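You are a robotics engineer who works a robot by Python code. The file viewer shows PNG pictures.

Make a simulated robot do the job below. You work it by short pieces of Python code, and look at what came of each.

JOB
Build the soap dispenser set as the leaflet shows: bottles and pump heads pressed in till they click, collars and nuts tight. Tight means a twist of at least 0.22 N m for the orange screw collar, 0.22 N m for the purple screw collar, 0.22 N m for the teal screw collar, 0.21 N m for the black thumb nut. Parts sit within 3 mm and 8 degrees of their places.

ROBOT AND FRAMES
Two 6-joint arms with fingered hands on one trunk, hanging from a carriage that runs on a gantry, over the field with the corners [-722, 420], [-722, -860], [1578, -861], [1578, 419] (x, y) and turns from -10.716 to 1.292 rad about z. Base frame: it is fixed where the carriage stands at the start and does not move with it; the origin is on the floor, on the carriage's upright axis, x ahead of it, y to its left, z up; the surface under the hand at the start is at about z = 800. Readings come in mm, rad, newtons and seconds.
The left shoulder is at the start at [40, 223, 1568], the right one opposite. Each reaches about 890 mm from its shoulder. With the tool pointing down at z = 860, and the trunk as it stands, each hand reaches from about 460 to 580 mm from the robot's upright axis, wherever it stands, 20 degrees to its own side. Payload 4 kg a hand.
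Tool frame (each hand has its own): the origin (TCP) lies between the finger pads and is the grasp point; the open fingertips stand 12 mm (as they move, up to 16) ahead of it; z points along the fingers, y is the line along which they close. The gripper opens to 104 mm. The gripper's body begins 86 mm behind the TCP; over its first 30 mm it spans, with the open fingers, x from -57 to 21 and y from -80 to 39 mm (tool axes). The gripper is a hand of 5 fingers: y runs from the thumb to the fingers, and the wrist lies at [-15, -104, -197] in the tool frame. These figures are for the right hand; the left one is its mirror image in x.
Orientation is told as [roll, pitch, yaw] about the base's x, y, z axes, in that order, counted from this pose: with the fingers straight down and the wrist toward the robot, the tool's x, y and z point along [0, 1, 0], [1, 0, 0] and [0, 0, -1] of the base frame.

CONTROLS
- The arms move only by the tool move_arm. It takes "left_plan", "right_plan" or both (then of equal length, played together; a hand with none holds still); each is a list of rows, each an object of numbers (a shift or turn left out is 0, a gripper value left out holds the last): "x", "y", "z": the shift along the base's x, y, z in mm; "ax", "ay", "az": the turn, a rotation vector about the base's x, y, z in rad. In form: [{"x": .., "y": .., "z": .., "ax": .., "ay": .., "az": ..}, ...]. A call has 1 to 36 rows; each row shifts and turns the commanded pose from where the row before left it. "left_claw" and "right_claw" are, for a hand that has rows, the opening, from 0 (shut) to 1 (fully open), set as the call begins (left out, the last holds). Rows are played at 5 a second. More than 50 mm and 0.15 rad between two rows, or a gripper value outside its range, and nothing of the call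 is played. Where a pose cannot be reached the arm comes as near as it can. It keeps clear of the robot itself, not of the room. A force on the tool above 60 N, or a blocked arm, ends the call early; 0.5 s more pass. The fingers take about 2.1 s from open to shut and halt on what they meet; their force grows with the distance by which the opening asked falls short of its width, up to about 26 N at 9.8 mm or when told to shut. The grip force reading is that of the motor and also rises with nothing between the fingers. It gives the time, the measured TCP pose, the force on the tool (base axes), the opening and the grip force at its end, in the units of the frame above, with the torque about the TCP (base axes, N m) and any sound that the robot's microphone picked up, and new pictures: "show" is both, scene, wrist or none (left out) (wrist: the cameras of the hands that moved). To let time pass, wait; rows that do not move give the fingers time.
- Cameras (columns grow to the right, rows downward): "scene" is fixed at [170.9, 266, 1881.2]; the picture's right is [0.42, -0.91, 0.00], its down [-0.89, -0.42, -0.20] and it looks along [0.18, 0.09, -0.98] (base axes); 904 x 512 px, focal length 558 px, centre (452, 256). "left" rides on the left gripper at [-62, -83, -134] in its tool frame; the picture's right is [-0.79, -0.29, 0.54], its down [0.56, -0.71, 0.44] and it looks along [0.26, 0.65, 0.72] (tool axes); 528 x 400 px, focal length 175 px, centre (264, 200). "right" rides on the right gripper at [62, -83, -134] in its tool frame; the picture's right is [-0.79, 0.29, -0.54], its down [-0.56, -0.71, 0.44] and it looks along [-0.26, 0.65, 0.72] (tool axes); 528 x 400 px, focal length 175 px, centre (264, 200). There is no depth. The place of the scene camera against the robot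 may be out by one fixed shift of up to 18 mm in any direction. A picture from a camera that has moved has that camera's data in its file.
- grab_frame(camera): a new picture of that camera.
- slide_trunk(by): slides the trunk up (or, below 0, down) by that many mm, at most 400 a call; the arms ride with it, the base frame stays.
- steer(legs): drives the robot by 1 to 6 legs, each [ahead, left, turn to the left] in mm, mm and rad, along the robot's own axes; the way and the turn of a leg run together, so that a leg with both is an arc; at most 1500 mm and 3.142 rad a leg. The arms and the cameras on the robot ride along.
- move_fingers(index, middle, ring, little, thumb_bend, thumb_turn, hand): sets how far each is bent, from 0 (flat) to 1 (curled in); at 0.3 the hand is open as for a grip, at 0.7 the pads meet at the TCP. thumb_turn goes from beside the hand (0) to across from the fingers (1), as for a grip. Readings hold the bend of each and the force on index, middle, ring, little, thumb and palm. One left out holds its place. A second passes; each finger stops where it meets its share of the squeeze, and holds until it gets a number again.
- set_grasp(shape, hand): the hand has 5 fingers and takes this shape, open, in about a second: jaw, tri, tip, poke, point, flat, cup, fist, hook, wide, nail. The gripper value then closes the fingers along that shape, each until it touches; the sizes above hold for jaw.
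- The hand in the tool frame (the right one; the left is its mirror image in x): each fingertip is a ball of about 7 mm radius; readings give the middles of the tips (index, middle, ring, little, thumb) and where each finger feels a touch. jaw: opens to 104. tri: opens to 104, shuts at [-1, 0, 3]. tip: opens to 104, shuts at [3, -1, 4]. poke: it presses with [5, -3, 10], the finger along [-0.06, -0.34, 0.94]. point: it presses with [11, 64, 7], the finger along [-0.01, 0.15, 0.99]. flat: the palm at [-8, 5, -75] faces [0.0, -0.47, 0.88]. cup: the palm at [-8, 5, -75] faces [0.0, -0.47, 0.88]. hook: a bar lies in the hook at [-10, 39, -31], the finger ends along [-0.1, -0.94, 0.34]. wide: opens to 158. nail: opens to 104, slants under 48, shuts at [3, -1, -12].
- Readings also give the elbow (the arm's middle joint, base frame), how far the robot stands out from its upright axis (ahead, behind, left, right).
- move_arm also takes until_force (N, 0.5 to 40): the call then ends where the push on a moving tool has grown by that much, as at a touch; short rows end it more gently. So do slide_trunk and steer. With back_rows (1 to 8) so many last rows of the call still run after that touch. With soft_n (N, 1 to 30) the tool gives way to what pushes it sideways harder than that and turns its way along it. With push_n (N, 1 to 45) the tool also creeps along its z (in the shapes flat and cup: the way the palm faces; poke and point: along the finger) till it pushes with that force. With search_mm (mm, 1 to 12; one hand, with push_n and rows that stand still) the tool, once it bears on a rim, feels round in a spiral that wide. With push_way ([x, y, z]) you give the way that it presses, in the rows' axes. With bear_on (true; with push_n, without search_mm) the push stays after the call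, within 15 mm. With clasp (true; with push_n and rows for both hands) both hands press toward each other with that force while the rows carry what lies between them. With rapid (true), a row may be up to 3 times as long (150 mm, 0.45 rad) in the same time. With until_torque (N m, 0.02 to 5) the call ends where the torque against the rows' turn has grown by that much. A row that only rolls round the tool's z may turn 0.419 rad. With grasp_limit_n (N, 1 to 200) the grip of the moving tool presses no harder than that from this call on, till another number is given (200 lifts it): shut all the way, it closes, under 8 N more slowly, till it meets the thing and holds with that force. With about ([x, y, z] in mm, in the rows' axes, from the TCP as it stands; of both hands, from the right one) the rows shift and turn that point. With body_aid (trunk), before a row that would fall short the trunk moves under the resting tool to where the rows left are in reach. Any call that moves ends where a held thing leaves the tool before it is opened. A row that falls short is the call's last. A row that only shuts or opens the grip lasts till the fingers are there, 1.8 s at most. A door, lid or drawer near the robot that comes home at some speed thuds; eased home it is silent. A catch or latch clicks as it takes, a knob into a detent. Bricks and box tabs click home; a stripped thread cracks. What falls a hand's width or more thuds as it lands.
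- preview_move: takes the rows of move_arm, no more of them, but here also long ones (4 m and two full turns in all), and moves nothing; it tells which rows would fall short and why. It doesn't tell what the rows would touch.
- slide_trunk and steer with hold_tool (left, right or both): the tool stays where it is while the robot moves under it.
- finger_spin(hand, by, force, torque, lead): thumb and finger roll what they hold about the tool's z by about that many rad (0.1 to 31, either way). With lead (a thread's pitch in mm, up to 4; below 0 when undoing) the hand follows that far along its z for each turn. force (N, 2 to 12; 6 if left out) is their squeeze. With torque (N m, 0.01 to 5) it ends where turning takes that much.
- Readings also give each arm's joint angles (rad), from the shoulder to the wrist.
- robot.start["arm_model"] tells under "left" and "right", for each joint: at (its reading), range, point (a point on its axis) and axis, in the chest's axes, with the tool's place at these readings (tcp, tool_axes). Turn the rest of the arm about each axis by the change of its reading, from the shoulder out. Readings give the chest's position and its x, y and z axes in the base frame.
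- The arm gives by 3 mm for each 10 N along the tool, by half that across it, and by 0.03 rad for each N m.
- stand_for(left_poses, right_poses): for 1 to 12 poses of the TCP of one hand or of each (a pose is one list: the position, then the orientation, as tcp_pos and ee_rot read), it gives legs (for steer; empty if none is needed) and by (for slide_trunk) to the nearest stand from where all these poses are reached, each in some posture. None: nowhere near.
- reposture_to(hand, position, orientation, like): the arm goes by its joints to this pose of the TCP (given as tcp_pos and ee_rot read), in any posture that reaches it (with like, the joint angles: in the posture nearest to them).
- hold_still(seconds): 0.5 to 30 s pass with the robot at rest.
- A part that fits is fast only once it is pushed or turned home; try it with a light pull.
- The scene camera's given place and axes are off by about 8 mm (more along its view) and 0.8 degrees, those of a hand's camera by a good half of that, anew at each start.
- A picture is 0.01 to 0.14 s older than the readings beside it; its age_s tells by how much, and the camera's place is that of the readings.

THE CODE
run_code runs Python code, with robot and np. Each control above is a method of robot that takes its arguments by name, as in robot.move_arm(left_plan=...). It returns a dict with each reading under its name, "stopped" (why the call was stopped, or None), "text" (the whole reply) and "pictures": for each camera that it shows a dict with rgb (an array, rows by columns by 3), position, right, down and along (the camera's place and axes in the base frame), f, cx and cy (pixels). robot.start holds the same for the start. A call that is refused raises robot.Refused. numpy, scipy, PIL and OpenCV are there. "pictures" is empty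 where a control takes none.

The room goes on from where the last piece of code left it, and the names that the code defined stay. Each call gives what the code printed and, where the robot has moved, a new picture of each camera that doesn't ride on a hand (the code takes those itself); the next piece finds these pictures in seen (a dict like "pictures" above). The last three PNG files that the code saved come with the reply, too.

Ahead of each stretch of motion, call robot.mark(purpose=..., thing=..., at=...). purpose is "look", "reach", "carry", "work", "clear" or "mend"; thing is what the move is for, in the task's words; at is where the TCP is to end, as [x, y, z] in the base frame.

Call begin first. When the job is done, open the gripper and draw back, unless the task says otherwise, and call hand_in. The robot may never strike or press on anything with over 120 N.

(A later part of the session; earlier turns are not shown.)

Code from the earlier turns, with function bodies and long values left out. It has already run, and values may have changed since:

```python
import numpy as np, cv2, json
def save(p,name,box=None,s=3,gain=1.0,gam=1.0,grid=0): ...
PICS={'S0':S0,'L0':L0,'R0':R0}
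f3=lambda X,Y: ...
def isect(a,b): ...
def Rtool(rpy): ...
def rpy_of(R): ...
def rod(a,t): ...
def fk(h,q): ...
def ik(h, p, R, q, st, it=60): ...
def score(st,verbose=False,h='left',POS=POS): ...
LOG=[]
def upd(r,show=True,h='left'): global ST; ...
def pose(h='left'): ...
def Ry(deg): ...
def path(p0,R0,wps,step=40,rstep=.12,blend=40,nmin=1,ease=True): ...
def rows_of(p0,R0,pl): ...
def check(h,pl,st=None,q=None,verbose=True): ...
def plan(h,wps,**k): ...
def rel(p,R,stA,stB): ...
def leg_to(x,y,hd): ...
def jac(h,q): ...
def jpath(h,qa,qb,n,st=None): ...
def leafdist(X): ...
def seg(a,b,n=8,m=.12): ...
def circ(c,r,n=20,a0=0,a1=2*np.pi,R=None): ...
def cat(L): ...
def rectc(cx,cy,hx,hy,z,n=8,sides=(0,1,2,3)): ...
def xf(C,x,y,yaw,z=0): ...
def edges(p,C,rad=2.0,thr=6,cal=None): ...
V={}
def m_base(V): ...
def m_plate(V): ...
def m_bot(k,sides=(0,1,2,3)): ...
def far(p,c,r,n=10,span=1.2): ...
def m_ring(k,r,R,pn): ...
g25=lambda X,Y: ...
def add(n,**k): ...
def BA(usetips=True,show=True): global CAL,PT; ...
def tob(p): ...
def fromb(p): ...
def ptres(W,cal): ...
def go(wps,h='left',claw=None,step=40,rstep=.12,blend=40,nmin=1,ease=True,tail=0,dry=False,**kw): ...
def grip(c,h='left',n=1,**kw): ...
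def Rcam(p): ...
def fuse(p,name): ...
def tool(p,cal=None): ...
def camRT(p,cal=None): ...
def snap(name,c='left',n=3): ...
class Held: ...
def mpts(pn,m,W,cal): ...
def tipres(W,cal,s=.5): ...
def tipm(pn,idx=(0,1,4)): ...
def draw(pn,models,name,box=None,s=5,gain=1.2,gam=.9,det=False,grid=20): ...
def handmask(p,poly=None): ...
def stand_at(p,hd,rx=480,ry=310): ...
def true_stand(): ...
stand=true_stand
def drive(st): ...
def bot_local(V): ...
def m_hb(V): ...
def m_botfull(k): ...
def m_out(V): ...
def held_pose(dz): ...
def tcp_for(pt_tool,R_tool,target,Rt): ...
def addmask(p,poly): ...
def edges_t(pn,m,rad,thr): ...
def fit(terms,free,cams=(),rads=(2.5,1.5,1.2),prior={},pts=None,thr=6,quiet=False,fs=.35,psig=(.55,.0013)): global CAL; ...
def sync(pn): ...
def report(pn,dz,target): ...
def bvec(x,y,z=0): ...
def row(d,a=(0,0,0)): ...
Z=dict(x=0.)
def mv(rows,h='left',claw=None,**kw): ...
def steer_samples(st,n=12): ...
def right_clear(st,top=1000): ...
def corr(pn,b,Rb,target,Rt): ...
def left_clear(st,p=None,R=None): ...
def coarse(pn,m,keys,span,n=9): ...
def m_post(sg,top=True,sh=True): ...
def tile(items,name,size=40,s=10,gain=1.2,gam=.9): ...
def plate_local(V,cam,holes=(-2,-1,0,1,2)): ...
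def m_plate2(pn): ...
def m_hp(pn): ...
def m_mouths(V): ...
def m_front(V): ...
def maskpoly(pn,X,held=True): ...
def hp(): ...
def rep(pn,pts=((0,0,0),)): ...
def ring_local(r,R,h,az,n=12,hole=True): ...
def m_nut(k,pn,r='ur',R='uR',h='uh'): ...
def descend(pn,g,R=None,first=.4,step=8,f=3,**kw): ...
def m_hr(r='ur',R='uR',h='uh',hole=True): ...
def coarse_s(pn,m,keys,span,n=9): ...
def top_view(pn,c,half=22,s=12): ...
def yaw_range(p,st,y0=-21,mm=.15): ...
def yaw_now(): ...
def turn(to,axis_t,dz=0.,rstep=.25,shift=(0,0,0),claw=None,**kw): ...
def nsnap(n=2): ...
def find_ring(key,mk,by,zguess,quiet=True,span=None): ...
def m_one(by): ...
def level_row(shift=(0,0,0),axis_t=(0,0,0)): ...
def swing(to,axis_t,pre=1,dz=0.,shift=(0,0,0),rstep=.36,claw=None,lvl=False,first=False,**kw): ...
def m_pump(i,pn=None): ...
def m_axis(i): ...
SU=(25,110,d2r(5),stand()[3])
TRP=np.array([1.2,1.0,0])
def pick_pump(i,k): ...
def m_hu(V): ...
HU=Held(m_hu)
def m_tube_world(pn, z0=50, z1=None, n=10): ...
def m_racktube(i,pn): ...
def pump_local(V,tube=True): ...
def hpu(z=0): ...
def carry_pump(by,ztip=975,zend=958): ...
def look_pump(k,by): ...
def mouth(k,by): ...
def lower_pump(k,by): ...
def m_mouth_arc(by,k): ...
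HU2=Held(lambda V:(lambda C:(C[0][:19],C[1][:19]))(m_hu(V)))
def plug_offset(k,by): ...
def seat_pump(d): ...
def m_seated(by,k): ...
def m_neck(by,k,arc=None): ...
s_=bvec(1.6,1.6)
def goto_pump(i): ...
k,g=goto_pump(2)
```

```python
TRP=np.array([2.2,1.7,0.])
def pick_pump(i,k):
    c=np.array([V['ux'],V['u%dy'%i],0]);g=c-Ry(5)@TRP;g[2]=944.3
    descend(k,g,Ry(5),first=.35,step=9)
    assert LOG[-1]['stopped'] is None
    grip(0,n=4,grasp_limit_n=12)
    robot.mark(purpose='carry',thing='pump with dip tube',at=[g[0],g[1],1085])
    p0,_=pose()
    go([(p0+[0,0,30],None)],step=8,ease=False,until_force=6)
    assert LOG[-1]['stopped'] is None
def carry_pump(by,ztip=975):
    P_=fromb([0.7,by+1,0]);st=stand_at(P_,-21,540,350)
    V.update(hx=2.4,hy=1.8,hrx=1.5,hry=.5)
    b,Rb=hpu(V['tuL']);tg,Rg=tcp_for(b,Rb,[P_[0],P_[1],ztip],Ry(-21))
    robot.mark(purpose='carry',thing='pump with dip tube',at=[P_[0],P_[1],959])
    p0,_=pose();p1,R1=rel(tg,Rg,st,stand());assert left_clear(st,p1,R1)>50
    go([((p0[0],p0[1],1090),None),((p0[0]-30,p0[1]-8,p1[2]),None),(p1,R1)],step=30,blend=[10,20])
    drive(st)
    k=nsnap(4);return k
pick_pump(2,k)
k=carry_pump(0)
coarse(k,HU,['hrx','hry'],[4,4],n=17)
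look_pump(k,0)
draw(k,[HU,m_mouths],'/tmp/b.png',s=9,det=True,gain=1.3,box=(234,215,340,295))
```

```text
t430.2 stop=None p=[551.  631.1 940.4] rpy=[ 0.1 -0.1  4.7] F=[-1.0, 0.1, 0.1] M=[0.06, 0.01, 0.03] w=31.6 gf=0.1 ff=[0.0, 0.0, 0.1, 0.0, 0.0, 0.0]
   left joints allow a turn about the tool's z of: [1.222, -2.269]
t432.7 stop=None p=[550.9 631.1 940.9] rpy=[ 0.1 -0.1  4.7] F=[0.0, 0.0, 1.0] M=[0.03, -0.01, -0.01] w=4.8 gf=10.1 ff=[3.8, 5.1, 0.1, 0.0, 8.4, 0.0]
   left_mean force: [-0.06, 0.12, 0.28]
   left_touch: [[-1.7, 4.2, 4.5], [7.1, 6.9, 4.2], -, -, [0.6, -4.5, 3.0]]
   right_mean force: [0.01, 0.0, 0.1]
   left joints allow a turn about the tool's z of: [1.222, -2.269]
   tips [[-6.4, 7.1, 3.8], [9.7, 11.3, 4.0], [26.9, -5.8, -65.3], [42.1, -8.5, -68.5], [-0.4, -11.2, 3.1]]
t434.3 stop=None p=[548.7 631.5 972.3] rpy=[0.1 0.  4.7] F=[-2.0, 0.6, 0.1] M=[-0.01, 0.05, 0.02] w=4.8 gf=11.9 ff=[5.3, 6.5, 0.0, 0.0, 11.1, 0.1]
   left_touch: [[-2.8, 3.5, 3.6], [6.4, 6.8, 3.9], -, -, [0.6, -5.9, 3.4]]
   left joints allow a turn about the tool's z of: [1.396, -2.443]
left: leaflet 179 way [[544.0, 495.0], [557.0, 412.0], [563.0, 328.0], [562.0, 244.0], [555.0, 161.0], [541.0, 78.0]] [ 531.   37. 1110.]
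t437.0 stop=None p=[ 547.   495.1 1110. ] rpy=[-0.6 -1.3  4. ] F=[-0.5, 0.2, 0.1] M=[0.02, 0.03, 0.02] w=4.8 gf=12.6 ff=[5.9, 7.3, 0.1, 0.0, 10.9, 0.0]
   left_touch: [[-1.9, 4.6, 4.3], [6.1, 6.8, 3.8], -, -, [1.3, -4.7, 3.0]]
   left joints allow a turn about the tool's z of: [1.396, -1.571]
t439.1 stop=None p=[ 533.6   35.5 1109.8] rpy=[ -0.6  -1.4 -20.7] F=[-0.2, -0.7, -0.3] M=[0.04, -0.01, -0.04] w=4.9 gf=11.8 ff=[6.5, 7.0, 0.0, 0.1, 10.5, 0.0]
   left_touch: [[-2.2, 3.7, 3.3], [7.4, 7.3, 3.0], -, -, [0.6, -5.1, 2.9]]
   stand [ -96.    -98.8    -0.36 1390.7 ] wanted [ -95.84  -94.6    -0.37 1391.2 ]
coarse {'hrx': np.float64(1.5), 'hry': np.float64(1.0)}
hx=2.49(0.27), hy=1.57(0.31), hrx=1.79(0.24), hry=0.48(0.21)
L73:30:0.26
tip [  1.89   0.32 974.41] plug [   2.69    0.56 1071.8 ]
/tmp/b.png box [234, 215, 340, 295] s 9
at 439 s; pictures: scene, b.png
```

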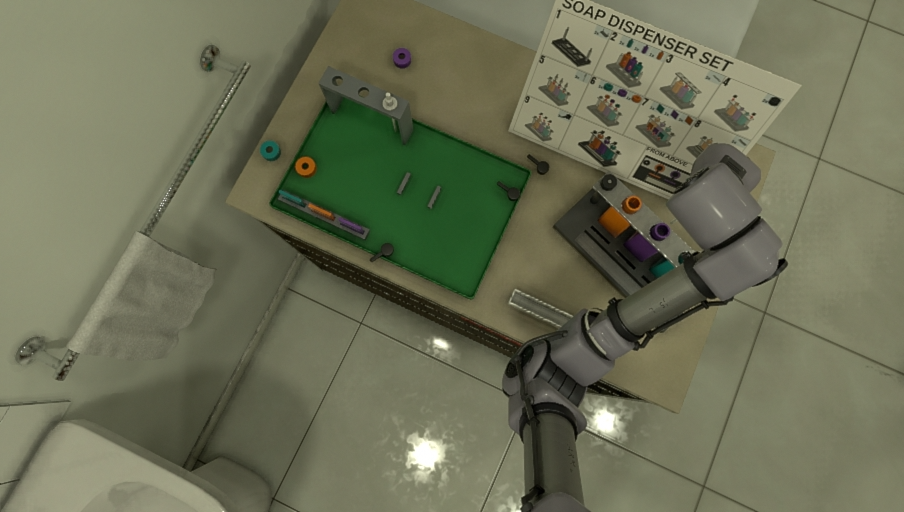

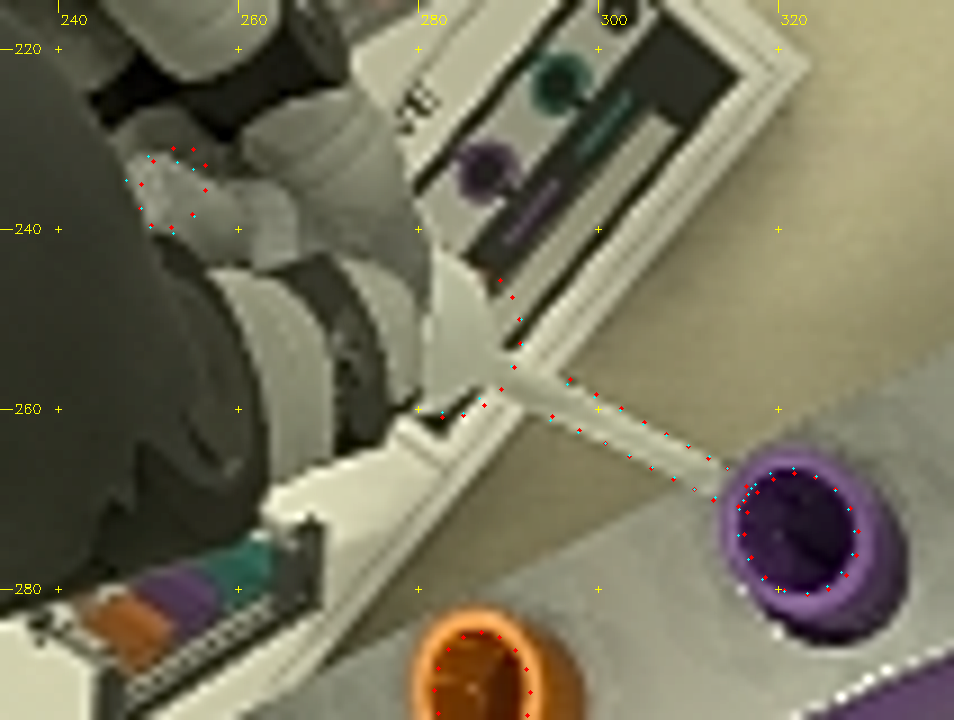

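```python
V.update(hz=10.9,hx=2.4,hy=1.5)
coarse(k,HU,['hrx','hry'],[3,3],n=13)
def look_pump(k,by,hz=None):
    fit([(k,HU)],['hx','hy','hz','hrx','hry'],prior=dict(hx=.7,hy=.7,hz=.7,hrx=2,hry=2),rads=(2,1.2))
    tp,tR=tool(PICS[k]);print('tip',tob(tp+tR@hpu(V['tuL'])[0]),'plug',tob(tp+tR@hpu(V['plz'])[0]))
look_pump(k,0)
fit([(k,m_front)],[],(k,),rads=(2,1.2),thr=5)
M=mouth(k,0)
draw(k,[HU,m_one(0)],'/tmp/b.png',s=9,det=True,gain=1.3,box=(234,215,340,295))
```

```text
coarse {'hrx': np.float64(-0.7), 'hry': np.float64(2.5)}
hx=2.89(0.35), hy=0.94(0.37), hz=10.97(0.58), hrx=-1.67(0.23), hry=2.64(0.24)
L73:28:0.10
tip [  9.01   5.82 977.97] plug [   3.99    2.29 1075.17]
L73 [-0.22 -0.13 -0.03] [-0.02  0.02 -0.01] sd [0.32 0.35 0.4 ]
L73:84:0.17
mx=0.54(0.26), my=0.32(0.27)
L73:24:0.18
/tmp/b.png box [234, 215, 340, 295] s 9
at 439 s; pictures: b.png
```

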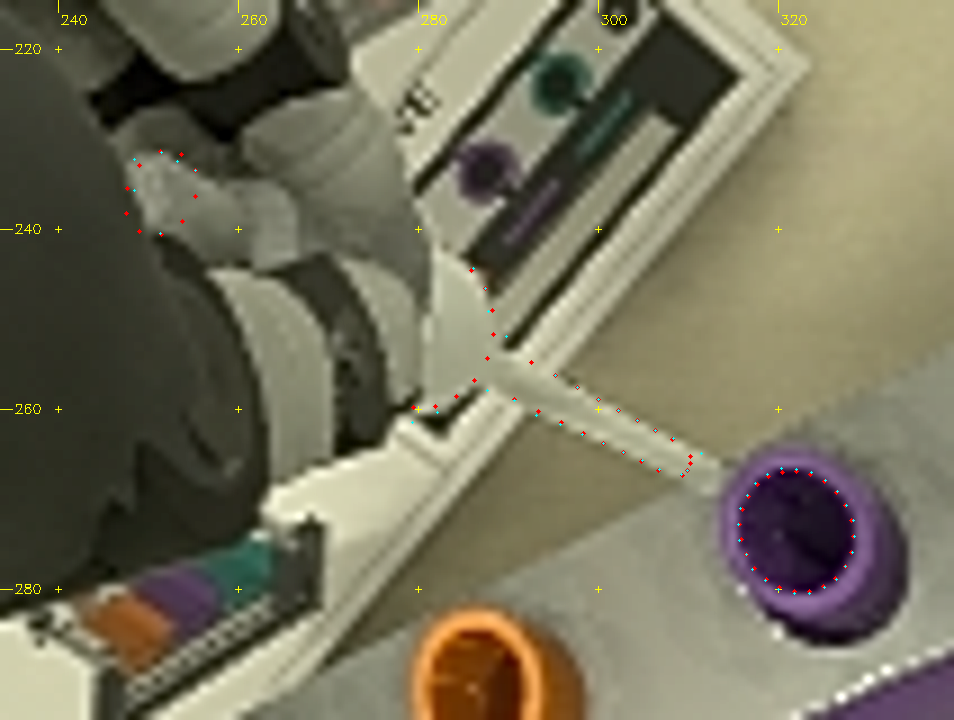

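```python
save(PICS[k],'/tmp/a.png',(300,255,335,285),24,1.3,.9,5)
V.update(hz=10.9,hx=2.5,hy=1.3,hrx=.6,hry=1.2)
fit([(k,HU)],['hx','hy','hz','hrx','hry'],prior=dict(hx=.7,hy=.7,hz=.7,hrx=2,hry=2),rads=(1.3,1.2))
tp,tR=tool(PICS[k]);print('tip',tob(tp+tR@hpu(V['tuL'])[0]),'plug',tob(tp+tR@hpu(V['plz'])[0]))
draw(k,[HU,m_one(0)],'/tmp/b.png',s=9,det=True,gain=1.3,box=(234,215,340,295))
```

```text
hx=2.95(0.35), hy=0.69(0.38), hz=11.03(0.58), hrx=0.27(0.21), hry=0.97(0.20)
L73:29:0.13
tip [  4.19   1.72 977.65] plug [   2.45    1.13 1075.02]
/tmp/b.png box [234, 215, 340, 295] s 9
at 439 s; pictures: a.png, b.png
```

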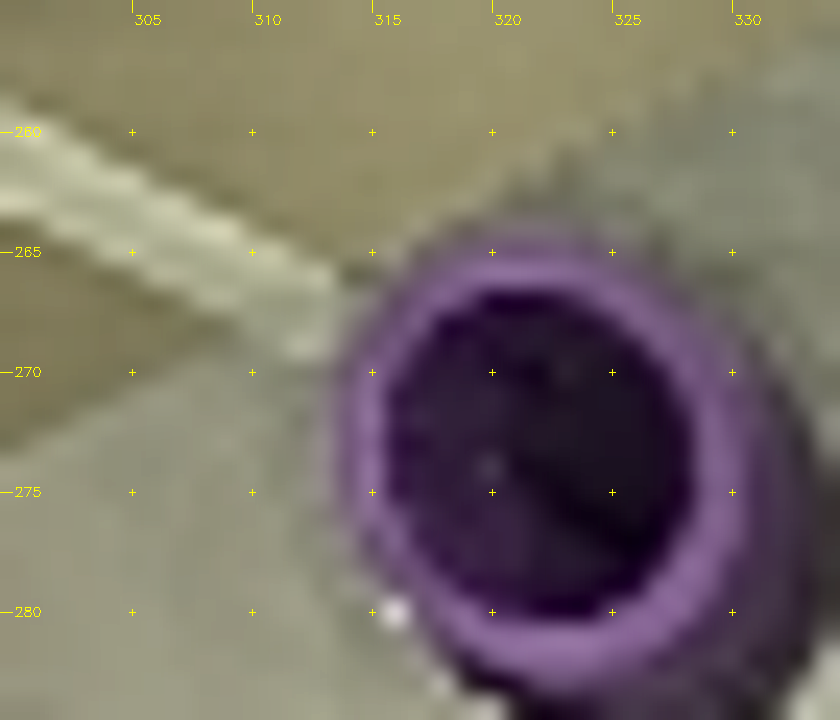

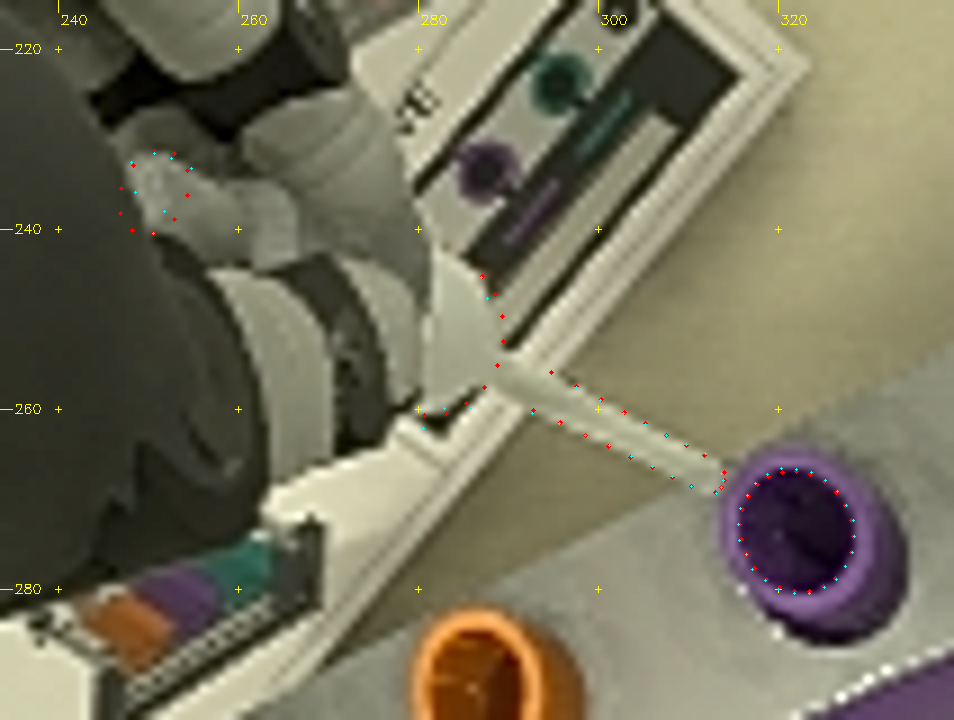

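```python
def lower_pump(k,by):
    M=mouth(k,by);sync(k)
    b,Rb=hpu(V['tuL']);w=[]
    for zt in(955,V['mzz']+5-(V['tuL']-V['plz'])):
        w.append(tcp_for(b,Rb,[M[0],M[1],zt],Ry(-21)))
    go(w,step=12,blend=5,until_force=2.5)
    return nsnap(3)
k=lower_pump(k,0)
d=plug_offset(k,0)
draw(k,[HU2,m_mouth_arc(0,k)],'/tmp/b.png',s=9,box=(234,205,330,297),gain=1.3,det=True)
```

```text
mx=0.54(0.26), my=0.32(0.27)
L73:24:0.18
t444.7 stop=None p=[531.8  35.6 981.1] rpy=[ -0.9  -0.3 -21.2] F=[0.2, 0.7, 1.2] M=[-0.02, -0.04, -0.01] w=4.9 gf=12.1 ff=[6.4, 7.2, 0.0, 0.1, 10.5, 0.0]
   left_touch: [[-1.7, 3.8, 3.8], [7.2, 6.8, 3.9], -, -, [0.8, -5.9, 2.8]]
   left joints allow a turn about the tool's z of: [1.745, -2.094]
hx=3.43(0.29), hy=1.05(0.22)
L74:14:0.31
mx=0.31(0.23), my=1.35(0.27)
L74:12:0.10
plug-mouth [-0.09 -0.1   5.55] axis [-0. -0. -1.]
/tmp/b.png box [234, 205, 330, 297] s 9
at 445 s; pictures: scene, b.png
```

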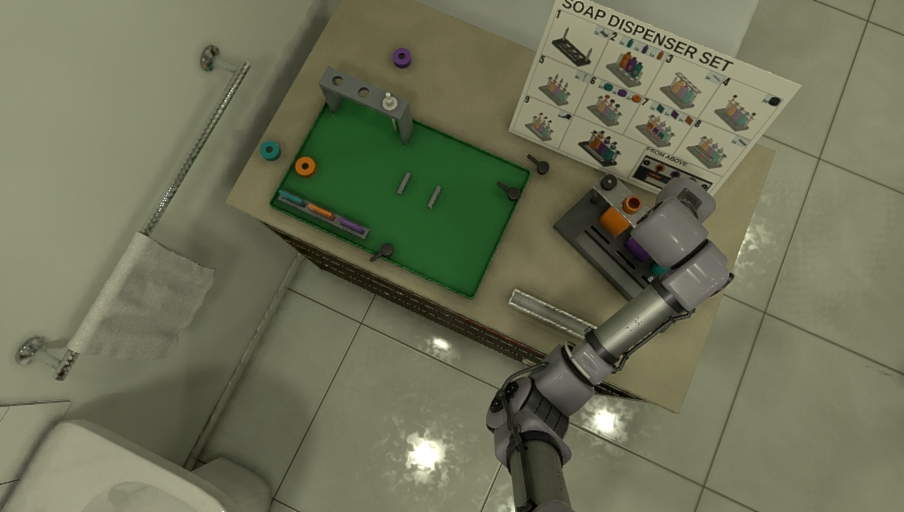

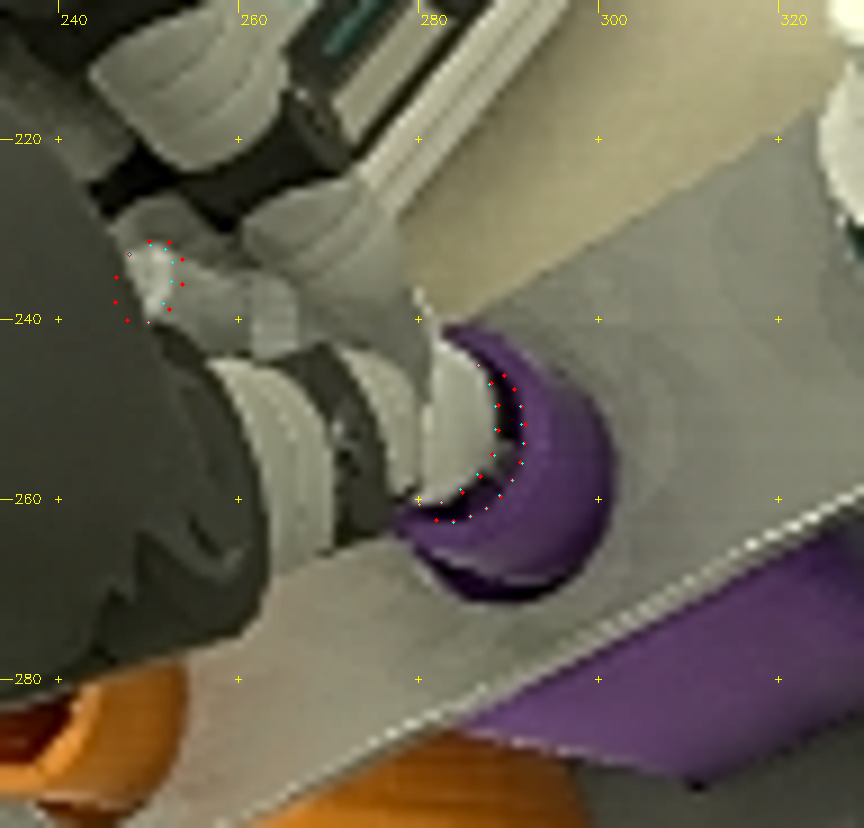

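```python
def seat_pump(d):
    tot=-d[2]+V['plz']-2.3
    rows=[row([d[0],d[1],-2]),row([0,0,-3]),row([0,0,-3])];left=tot-8+.5
    n=int(np.ceil(left/4));rows+=[row([0,0,-left/n])]*n+[Z,Z]
    return mv(rows,until_force=2.5)
seat_pump(d)
k=nsnap();save(PICS[k],'/tmp/a.png',(234,205,330,297),9,1.3,.9,20)
print('expected TCP z',941.6+2.3+V['hz'])
```

```text
t447.1 stop=stopped in row 10 (left hand): the force on the tool changed by as much as was asked; the commanded pose now lies on the row's line, as far along as the tool got p=[533.2  36.5 955.6] rpy=[ -0.9  -0.3 -21.2] F=[-0.7, -0.5, 0.5] M=[-0.01, -0.03, 0.01] w=5.2 gf=12.4 ff=[6.5, 7.3, 0.0, 0.0, 11.2, 0.0]
   left_mean force: [-1.2, -0.25, 3.08]
   left_touch: [[-2.1, 3.3, 2.9], [7.5, 7.1, 2.9], -, -, [1.1, -5.6, 3.1]]
   right_mean force: [-0.25, 0.08, 0.09]
   left joints allow a turn about the tool's z of: [1.92, -2.269]
   heard: pop
   stopped in row 10 (left hand): the force on the tool changed by as much as was asked; the commanded pose now lies on the row's line, as far along as the tool got
expected TCP z 954.9270385862013
at 447 s; pictures: scene, a.png
```

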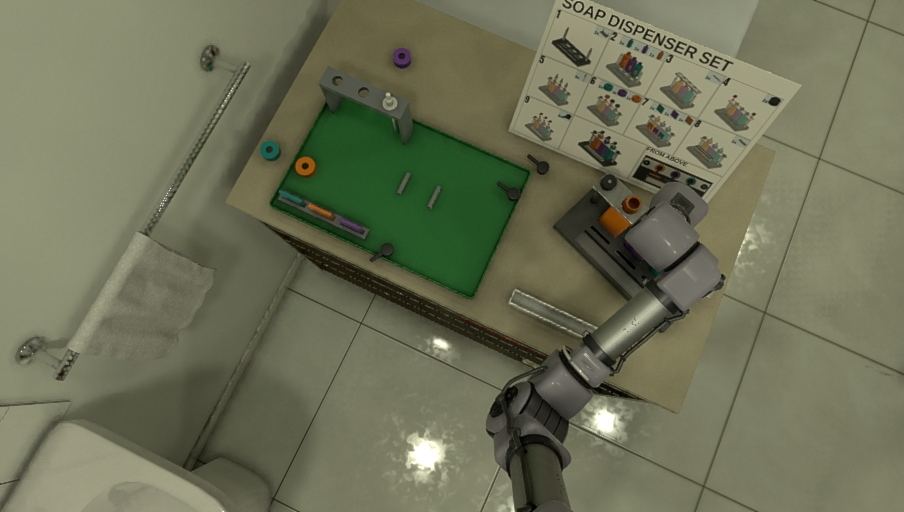

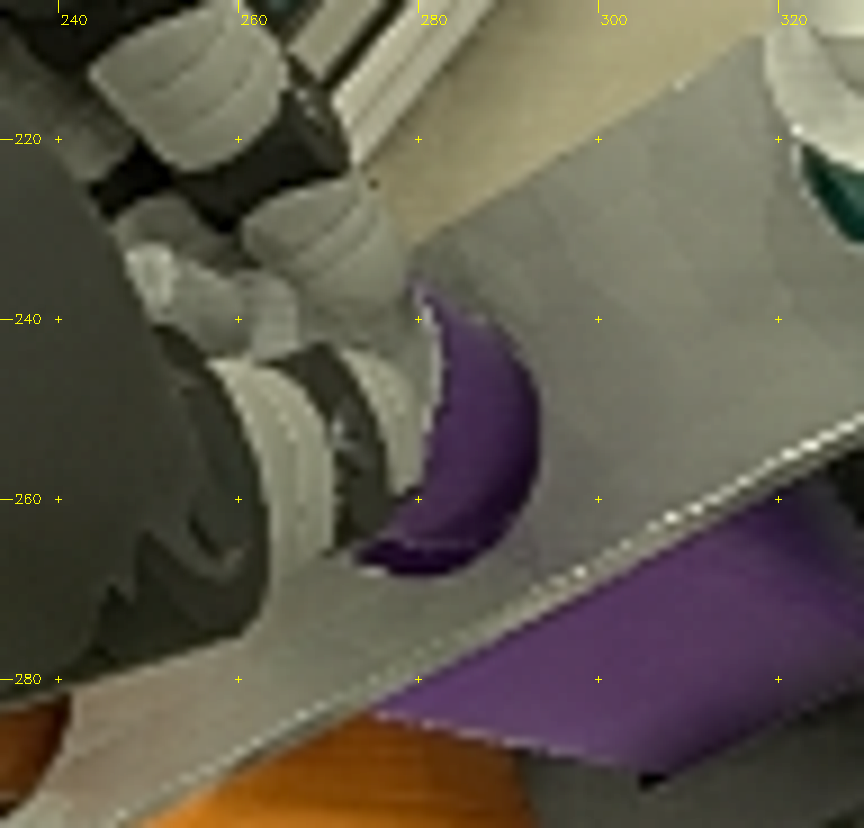

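```python
robot.mark(purpose='mend',thing='purple bottle',at=[533,36,953])
mv([row([-1.5,-.4,0]),row([-1.2,-.2,0]),row([-.6,0,0]),Z,Z,Z,Z],push_n=18,push_way=[0,0,-1])
k=nsnap();save(PICS[k],'/tmp/a.png',(234,205,330,297),9,1.3,.9,20)
```

```text
t448.7 stop=None p=[531.7  35.3 954.9] rpy=[ -0.7  -0.4 -21.2] F=[-4.6, 0.1, 17.8] M=[0.15, 0.18, 0.03] w=5.3 gf=11.7 ff=[6.5, 8.3, 0.0, 0.1, 26.9, 0.0]
   left_mean force: [-4.45, 0.5, 18.05]
   left_touch: [[-1.5, 4.0, 2.6], [6.4, 7.1, 3.6], -, -, [2.9, -10.5, 7.4]]
   right_mean force: [-0.18, 0.1, -0.15]
   left joints allow a turn about the tool's z of: [2.443, -2.443]
   heard: snap
at 449 s; pictures: scene, a.png
```

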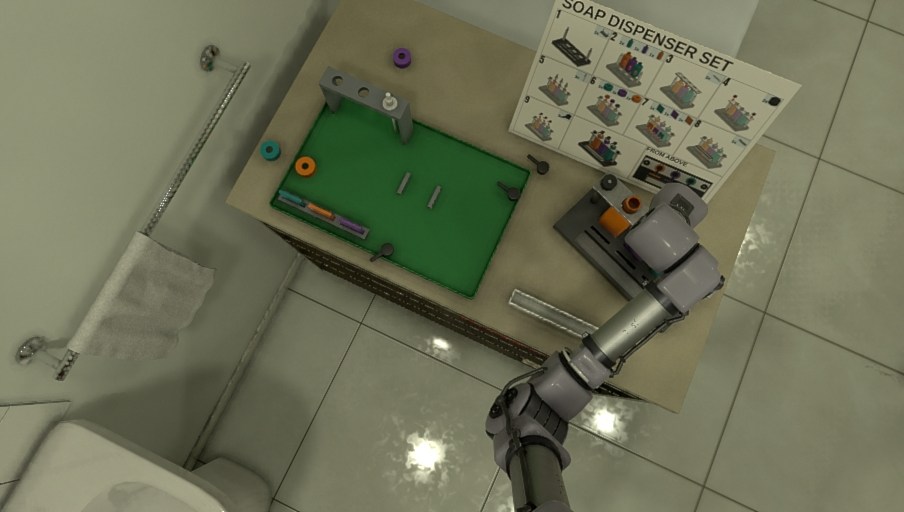

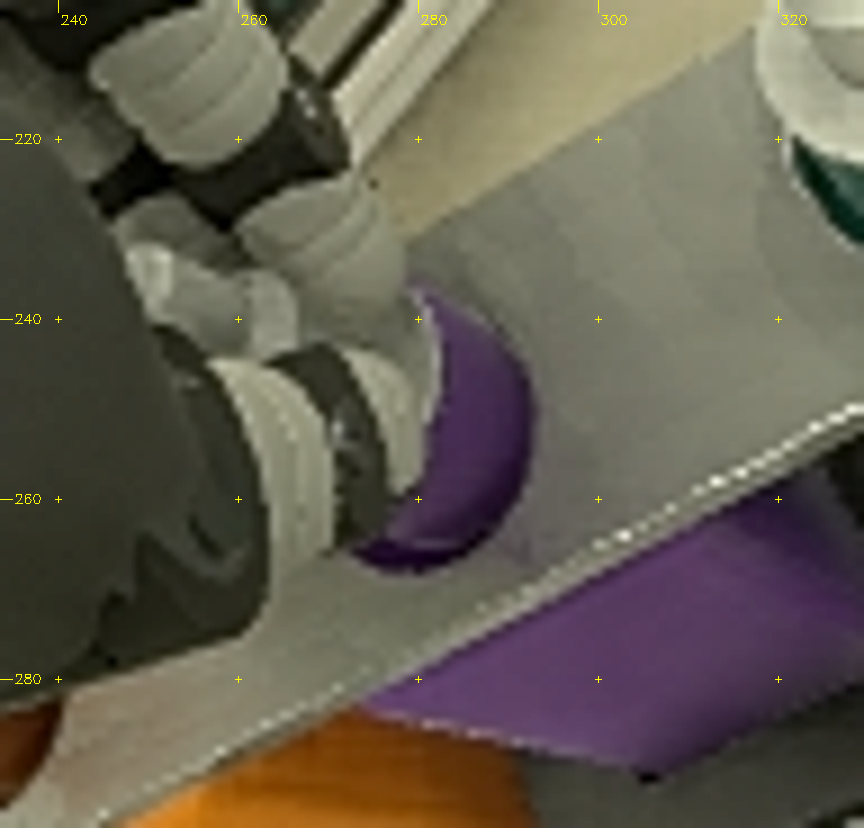

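```python
mv([row([0,0,2.3]),row([0.3,0,2.2]),row([0.4,0,2.0]),Z,Z])
```

```text
t449.8 stop=None p=[530.1  35.1 955.1] rpy=[ -0.8  -0.3 -21.2] F=[0.4, 1.3, 2.9] M=[0.02, 0.0, -0.01] w=5.5 gf=11.6 ff=[6.1, 9.2, 0.0, 0.0, 11.6, 0.0]
   left_mean force: [0.58, 0.23, 3.41]
   left_touch: [[-2.3, 4.3, 2.4], [7.8, 7.1, 3.4], -, -, [1.6, -5.5, 2.1]]
   right_mean force: [-0.76, -0.17, -0.18]
   left joints allow a turn about the tool's z of: [1.92, -2.269]
at 450 s; pictures: scene
```

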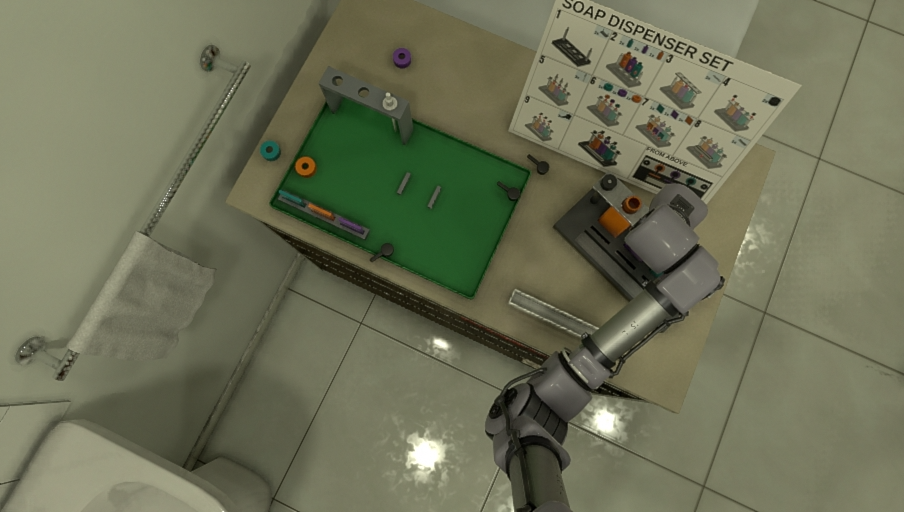

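```python
robot.mark(purpose='clear',thing='pump with dip tube',at=[531,35,1000])
mv([row([1.0,0,1.8]),Z,Z,row([0,0,8]),row([0,0,16]),row([0,0,16])],claw=.30)
k=nsnap();save(PICS[k],'/tmp/a.png',(224,195,370,310),6,1.3,.9,20)
KP2=k
assert 'heard' not in LOG[-1]['text']
k,g=goto_pump(1)
draw(k,[m_pump(1)],'/tmp/b.png',s=6,box=(224,195,370,310))
```

```text
t451.5 stop=None p=[529.4  35.1 995.2] rpy=[ -0.9  -0.3 -21.1] F=[0.5, -0.4, -0.3] M=[-0.02, -0.02, -0.02] w=33.6 gf=0.1 ff=[0.1, 0.0, 0.0, 0.0, 0.0, 0.0]
   left joints allow a turn about the tool's z of: [1.745, -1.92]
left: leaflet 140 way [[535.0, 103.0], [545.0, 187.0], [548.0, 272.0], [545.0, 357.0], [535.0, 441.0], [518.0, 524.0]] [ 507.  565. 1011.]
t452.7 stop=None p=[ 536.1  101.9 1009.6] rpy=[  0.1   0.  -20.7] F=[-0.3, -0.3, -0.1] M=[0.01, -0.02, 0.0] w=33.6 gf=0.1 ff=[0.0, 0.1, 0.0, 0.1, 0.2, 0.1]
   left joints allow a turn about the tool's z of: [1.571, -1.92]
t454.7 stop=None p=[ 516.5  549.7 1009.7] rpy=[-0.2  0.1  4. ] F=[-0.3, -0.2, 0.3] M=[0.01, -0.01, 0.02] w=33.6 gf=0.2 ff=[0.1, 0.1, 0.0, 0.1, 0.1, 0.0]
   stand [  26.6   103.2     0.07 1390.6 ] wanted [  25.    110.      0.09 1391.4 ]
t456.1 stop=None p=[550.8 578.3 983. ] rpy=[-0.1 -0.3  5. ] F=[0.2, -0.1, 0.3] M=[0.01, 0.02, 0.01] w=33.2 gf=0.1 ff=[0.1, 0.1, 0.0, 0.0, 0.0, 0.0]
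   left joints allow a turn about the tool's z of: [1.571, -2.618]
L78 [-0.05  0.04 -0.08] [-0.  0.  0.] sd [0.24 0.23 0.46]
L78:35:0.09
/tmp/b.png box [224, 195, 370, 310] s 6
at 456 s; pictures: scene, a.png, b.png
```

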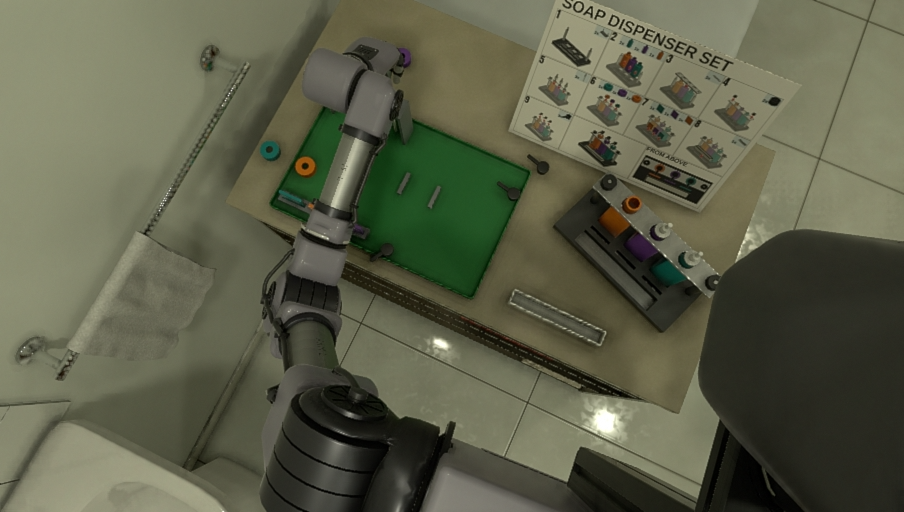

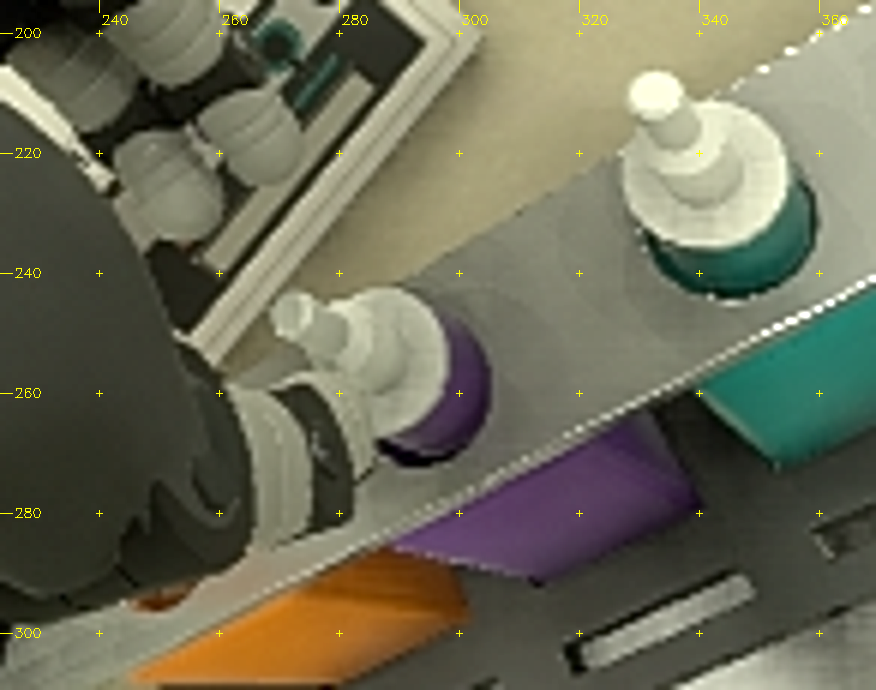

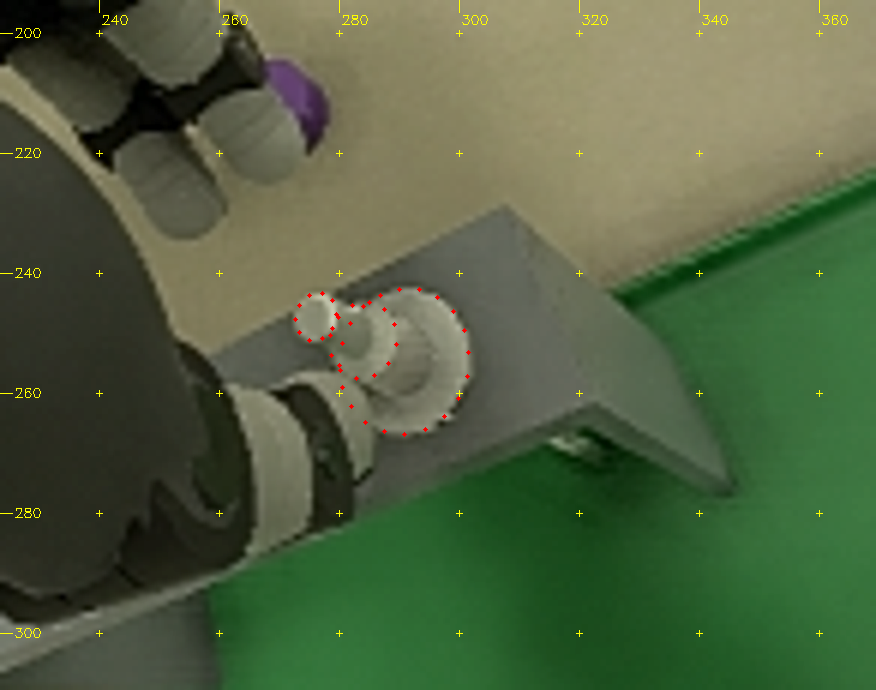

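```python
pick_pump(1,k)
zpk=[l for l in LOG if l.get('left_gripper_width',99)<8][-2]['left_tcp_pos'][2]
k=carry_pump(68,ztip=968)
V['hz']=zpk-930.;print('hz',V['hz'])
V.update(hx=2.6,hy=1.3,hrx=.8,hry=.8)
coarse(k,HU,['hrx','hry'],[3,3],n=13)
look_pump(k,68)
draw(k,[HU,m_mouths],'/tmp/b.png',s=9,det=True,gain=1.3,box=(234,215,340,295))
```

```text
t458.0 stop=None p=[549.7 575.8 941.3] rpy=[0.2 0.2 4.9] F=[-0.7, 0.8, -0.2] M=[0.01, -0.04, -0.02] w=33.2 gf=0.2 ff=[0.0, 0.0, 0.1, 0.0, 0.0, 0.0]
   left joints allow a turn about the tool's z of: [1.396, -2.443]
t460.3 stop=None p=[549.5 575.9 941.2] rpy=[0.3 0.2 4.9] F=[0.5, 0.9, -0.5] M=[0.01, 0.01, -0.03] w=8.4 gf=9.2 ff=[2.3, 1.7, 0.0, 0.0, 3.9, 0.0]
   left_mean force: [0.17, -0.29, 0.08]
   left_touch: [[-1.9, 4.9, 3.9], [6.6, 6.0, 3.7], -, -, [1.3, -5.9, 1.9]]
   right_mean force: [0.04, -0.12, -0.06]
   left joints allow a turn about the tool's z of: [1.396, -2.443]
   tips [[-5.6, 7.5, 4.0], [10.1, 11.6, 2.8], [26.3, -7.4, -57.4], [41.7, -9.3, -64.9], [0.6, -11.9, 2.3]]
t461.9 stop=None p=[548.2 578.1 972.5] rpy=[0.3 0.1 4.9] F=[0.0, 0.2, -0.3] M=[0.01, 0.02, 0.0] w=7.8 gf=8.3 ff=[3.3, 3.2, 0.0, 0.0, 6.1, 0.1]
   left_touch: [[-1.9, 4.7, 4.4], [7.7, 5.8, 2.9], -, -, [1.3, -5.4, 2.0]]
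   left joints allow a turn about the tool's z of: [1.571, -2.618]
left: leaflet 167 way [[539.0, 488.0], [555.0, 419.0], [565.0, 348.0], [569.0, 277.0], [568.0, 206.0], [562.0, 135.0]] [ 556.  100. 1100.]
t464.1 stop=None p=[ 541.9  487.9 1101.3] rpy=[-0.7 -1.3  4.3] F=[0.1, -0.4, -0.3] M=[-0.03, -0.02, -0.02] w=7.9 gf=8.3 ff=[3.5, 3.9, 0.0, 0.0, 6.6, 0.0]
   left_touch: [[-2.3, 3.7, 4.3], [6.9, 6.2, 3.3], -, -, [0.7, -5.7, 2.0]]
   left joints allow a turn about the tool's z of: [1.396, -1.571]
t466.1 stop=None p=[ 555.9   93.2 1102.2] rpy=[ -0.9  -1.3 -21.4] F=[0.2, 0.4, 0.0] M=[-0.01, 0.0, 0.04] w=7.9 gf=8.5 ff=[3.6, 4.0, 0.0, 0.1, 6.4, 0.0]
   left_touch: [[-1.7, 3.9, 4.1], [7.1, 6.2, 3.2], -, -, [1.6, -6.4, 1.5]]
   stand [ -74.9   -28.7    -0.38 1390.1 ] wanted [ -70.85  -31.36   -0.37 1390.6 ]
hz 25.100000000000023
coarse {'hrx': np.float64(-1.2), 'hry': np.float64(0.8)}
hx=3.08(0.32), hy=1.69(0.35), hz=24.68(0.60), hrx=-1.17(0.21), hry=0.99(0.19)
L79:27:0.11
tip [  7.61  63.4  956.39] plug [   3.5    63.18 1053.69]
/tmp/b.png box [234, 215, 340, 295] s 9
at 466 s; pictures: scene, b.png
```

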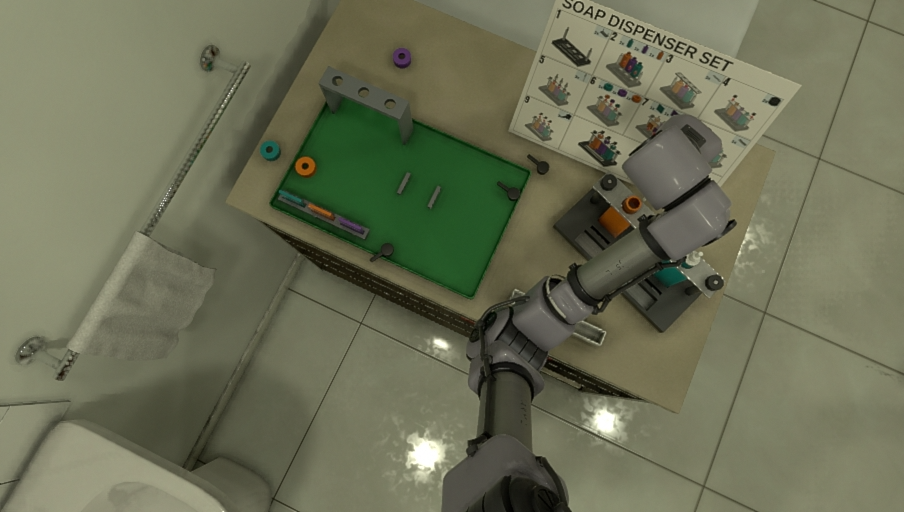

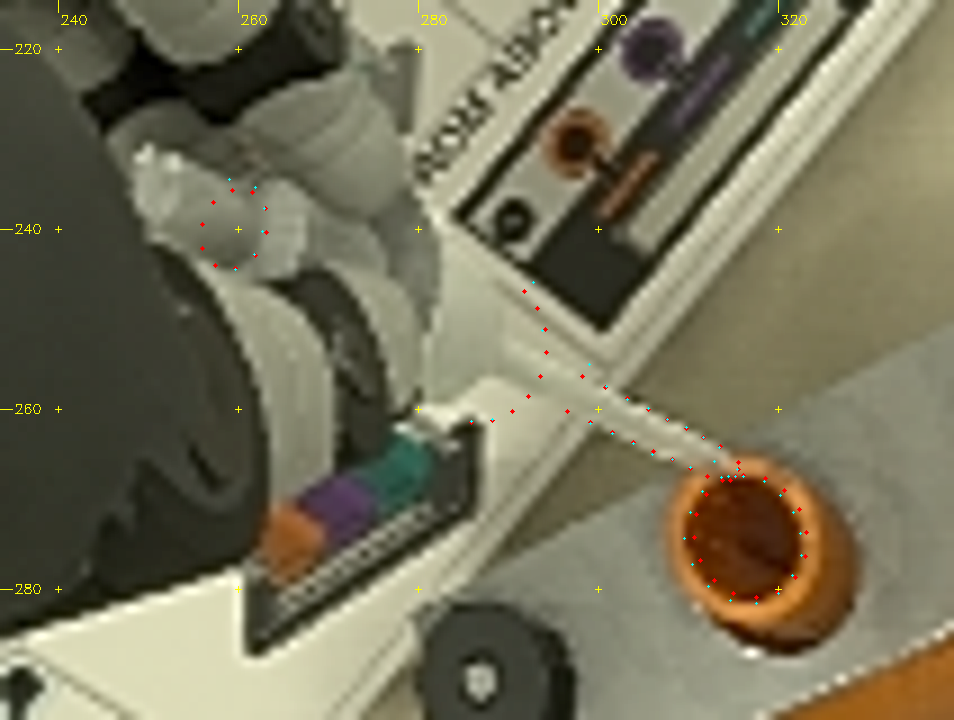

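```python
V.update(hz=11.2,hx=2.6,hy=1.3,hrx=-.5,hry=.6)
fit([(k,HU)],['hx','hy','hz','hrx','hry'],prior=dict(hx=.7,hy=.7,hz=.7,hrx=2,hry=2),rads=(1.5,1.2))
fit([(k,m_front)],[],(k,),rads=(2,1.2),thr=5)
M=mouth(k,68)
tp,tR=tool(PICS[k]);print('tip',tob(tp+tR@hpu(V['tuL'])[0]),'plug',tob(tp+tR@hpu(V['plz'])[0]))
draw(k,[HU,m_one(68)],'/tmp/b.png',s=9,det=True,gain=1.2,box=(234,215,340,295))
save(PICS[k],'/tmp/a.png',(295,250,330,280),24,1.1,1,5)
```

```text
hx=2.83(0.33), hy=1.50(0.36), hz=11.00(0.56), hrx=-0.00(0.22), hry=0.08(0.20)
L79:30:0.13
L79 [ 0.11 -0.42 -0.22] [-0.04 -0.01 -0.02] sd [0.32 0.35 0.43]
L79:81:0.17
mx=0.31(0.28), my=0.87(0.27)
L79:24:0.21
tip [  4.78  60.85 969.77] plug [   2.61   62.25 1067.13]
/tmp/b.png box [234, 215, 340, 295] s 9
at 466 s; pictures: b.png, a.png
```

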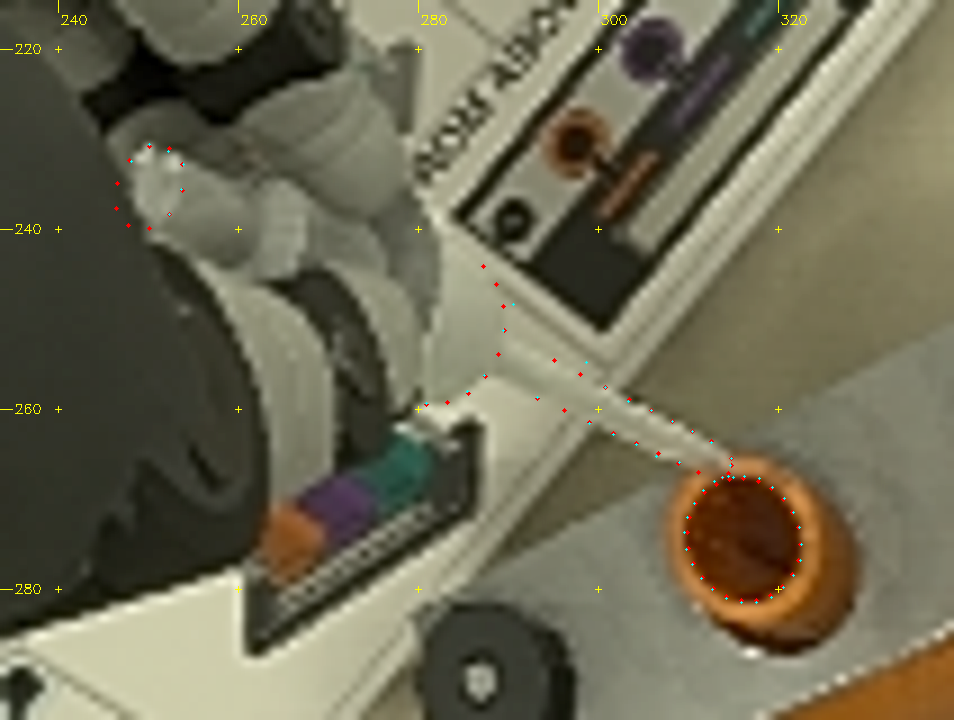

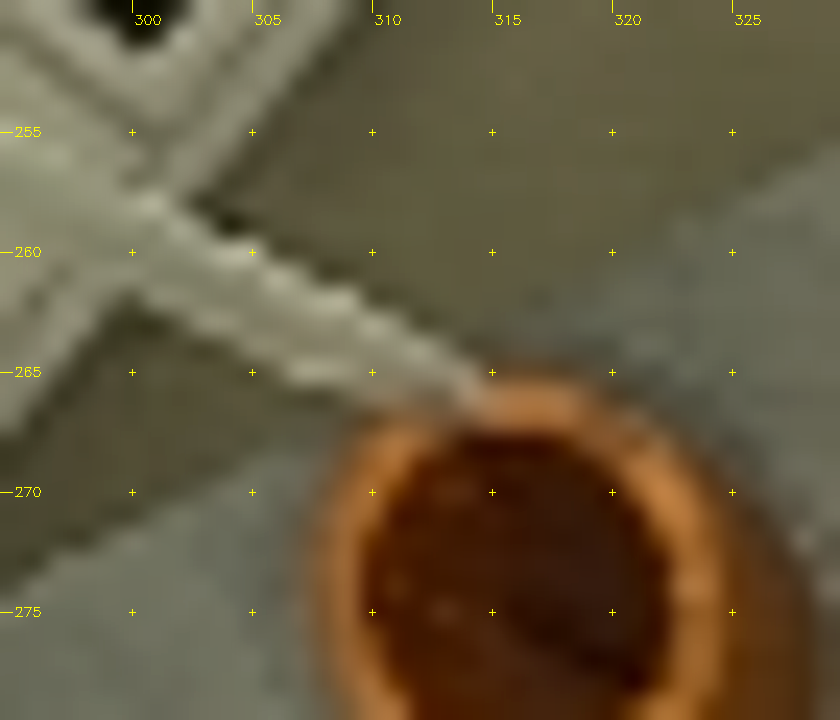

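```python
k=lower_pump(k,68)
d=plug_offset(k,68)
draw(k,[HU2,m_mouth_arc(68,k)],'/tmp/b.png',s=9,box=(234,205,330,297),gain=1.3,det=True)
```

```text
mx=0.31(0.28), my=0.87(0.27)
L79:24:0.21
t471.6 stop=None p=[557.2 100.  981.1] rpy=[ -0.1   0.1 -21.1] F=[0.1, 0.5, -0.2] M=[0.02, 0.01, -0.01] w=7.2 gf=8.1 ff=[3.4, 4.1, 0.0, 0.0, 6.1, 0.1]
   left_touch: [[-2.1, 5.3, 4.2], [7.4, 6.9, 3.6], -, -, [0.8, -4.7, 2.8]]
   left joints allow a turn about the tool's z of: [1.745, -2.094]
hx=3.14(0.25), hy=1.34(0.25)
L80:13:0.22
mx=0.85(0.24), my=0.78(0.26)
L80:11:0.06
plug-mouth [0.6  0.57 5.05] axis [-0.  0. -1.]
/tmp/b.png box [234, 205, 330, 297] s 9
at 472 s; pictures: scene, b.png
```

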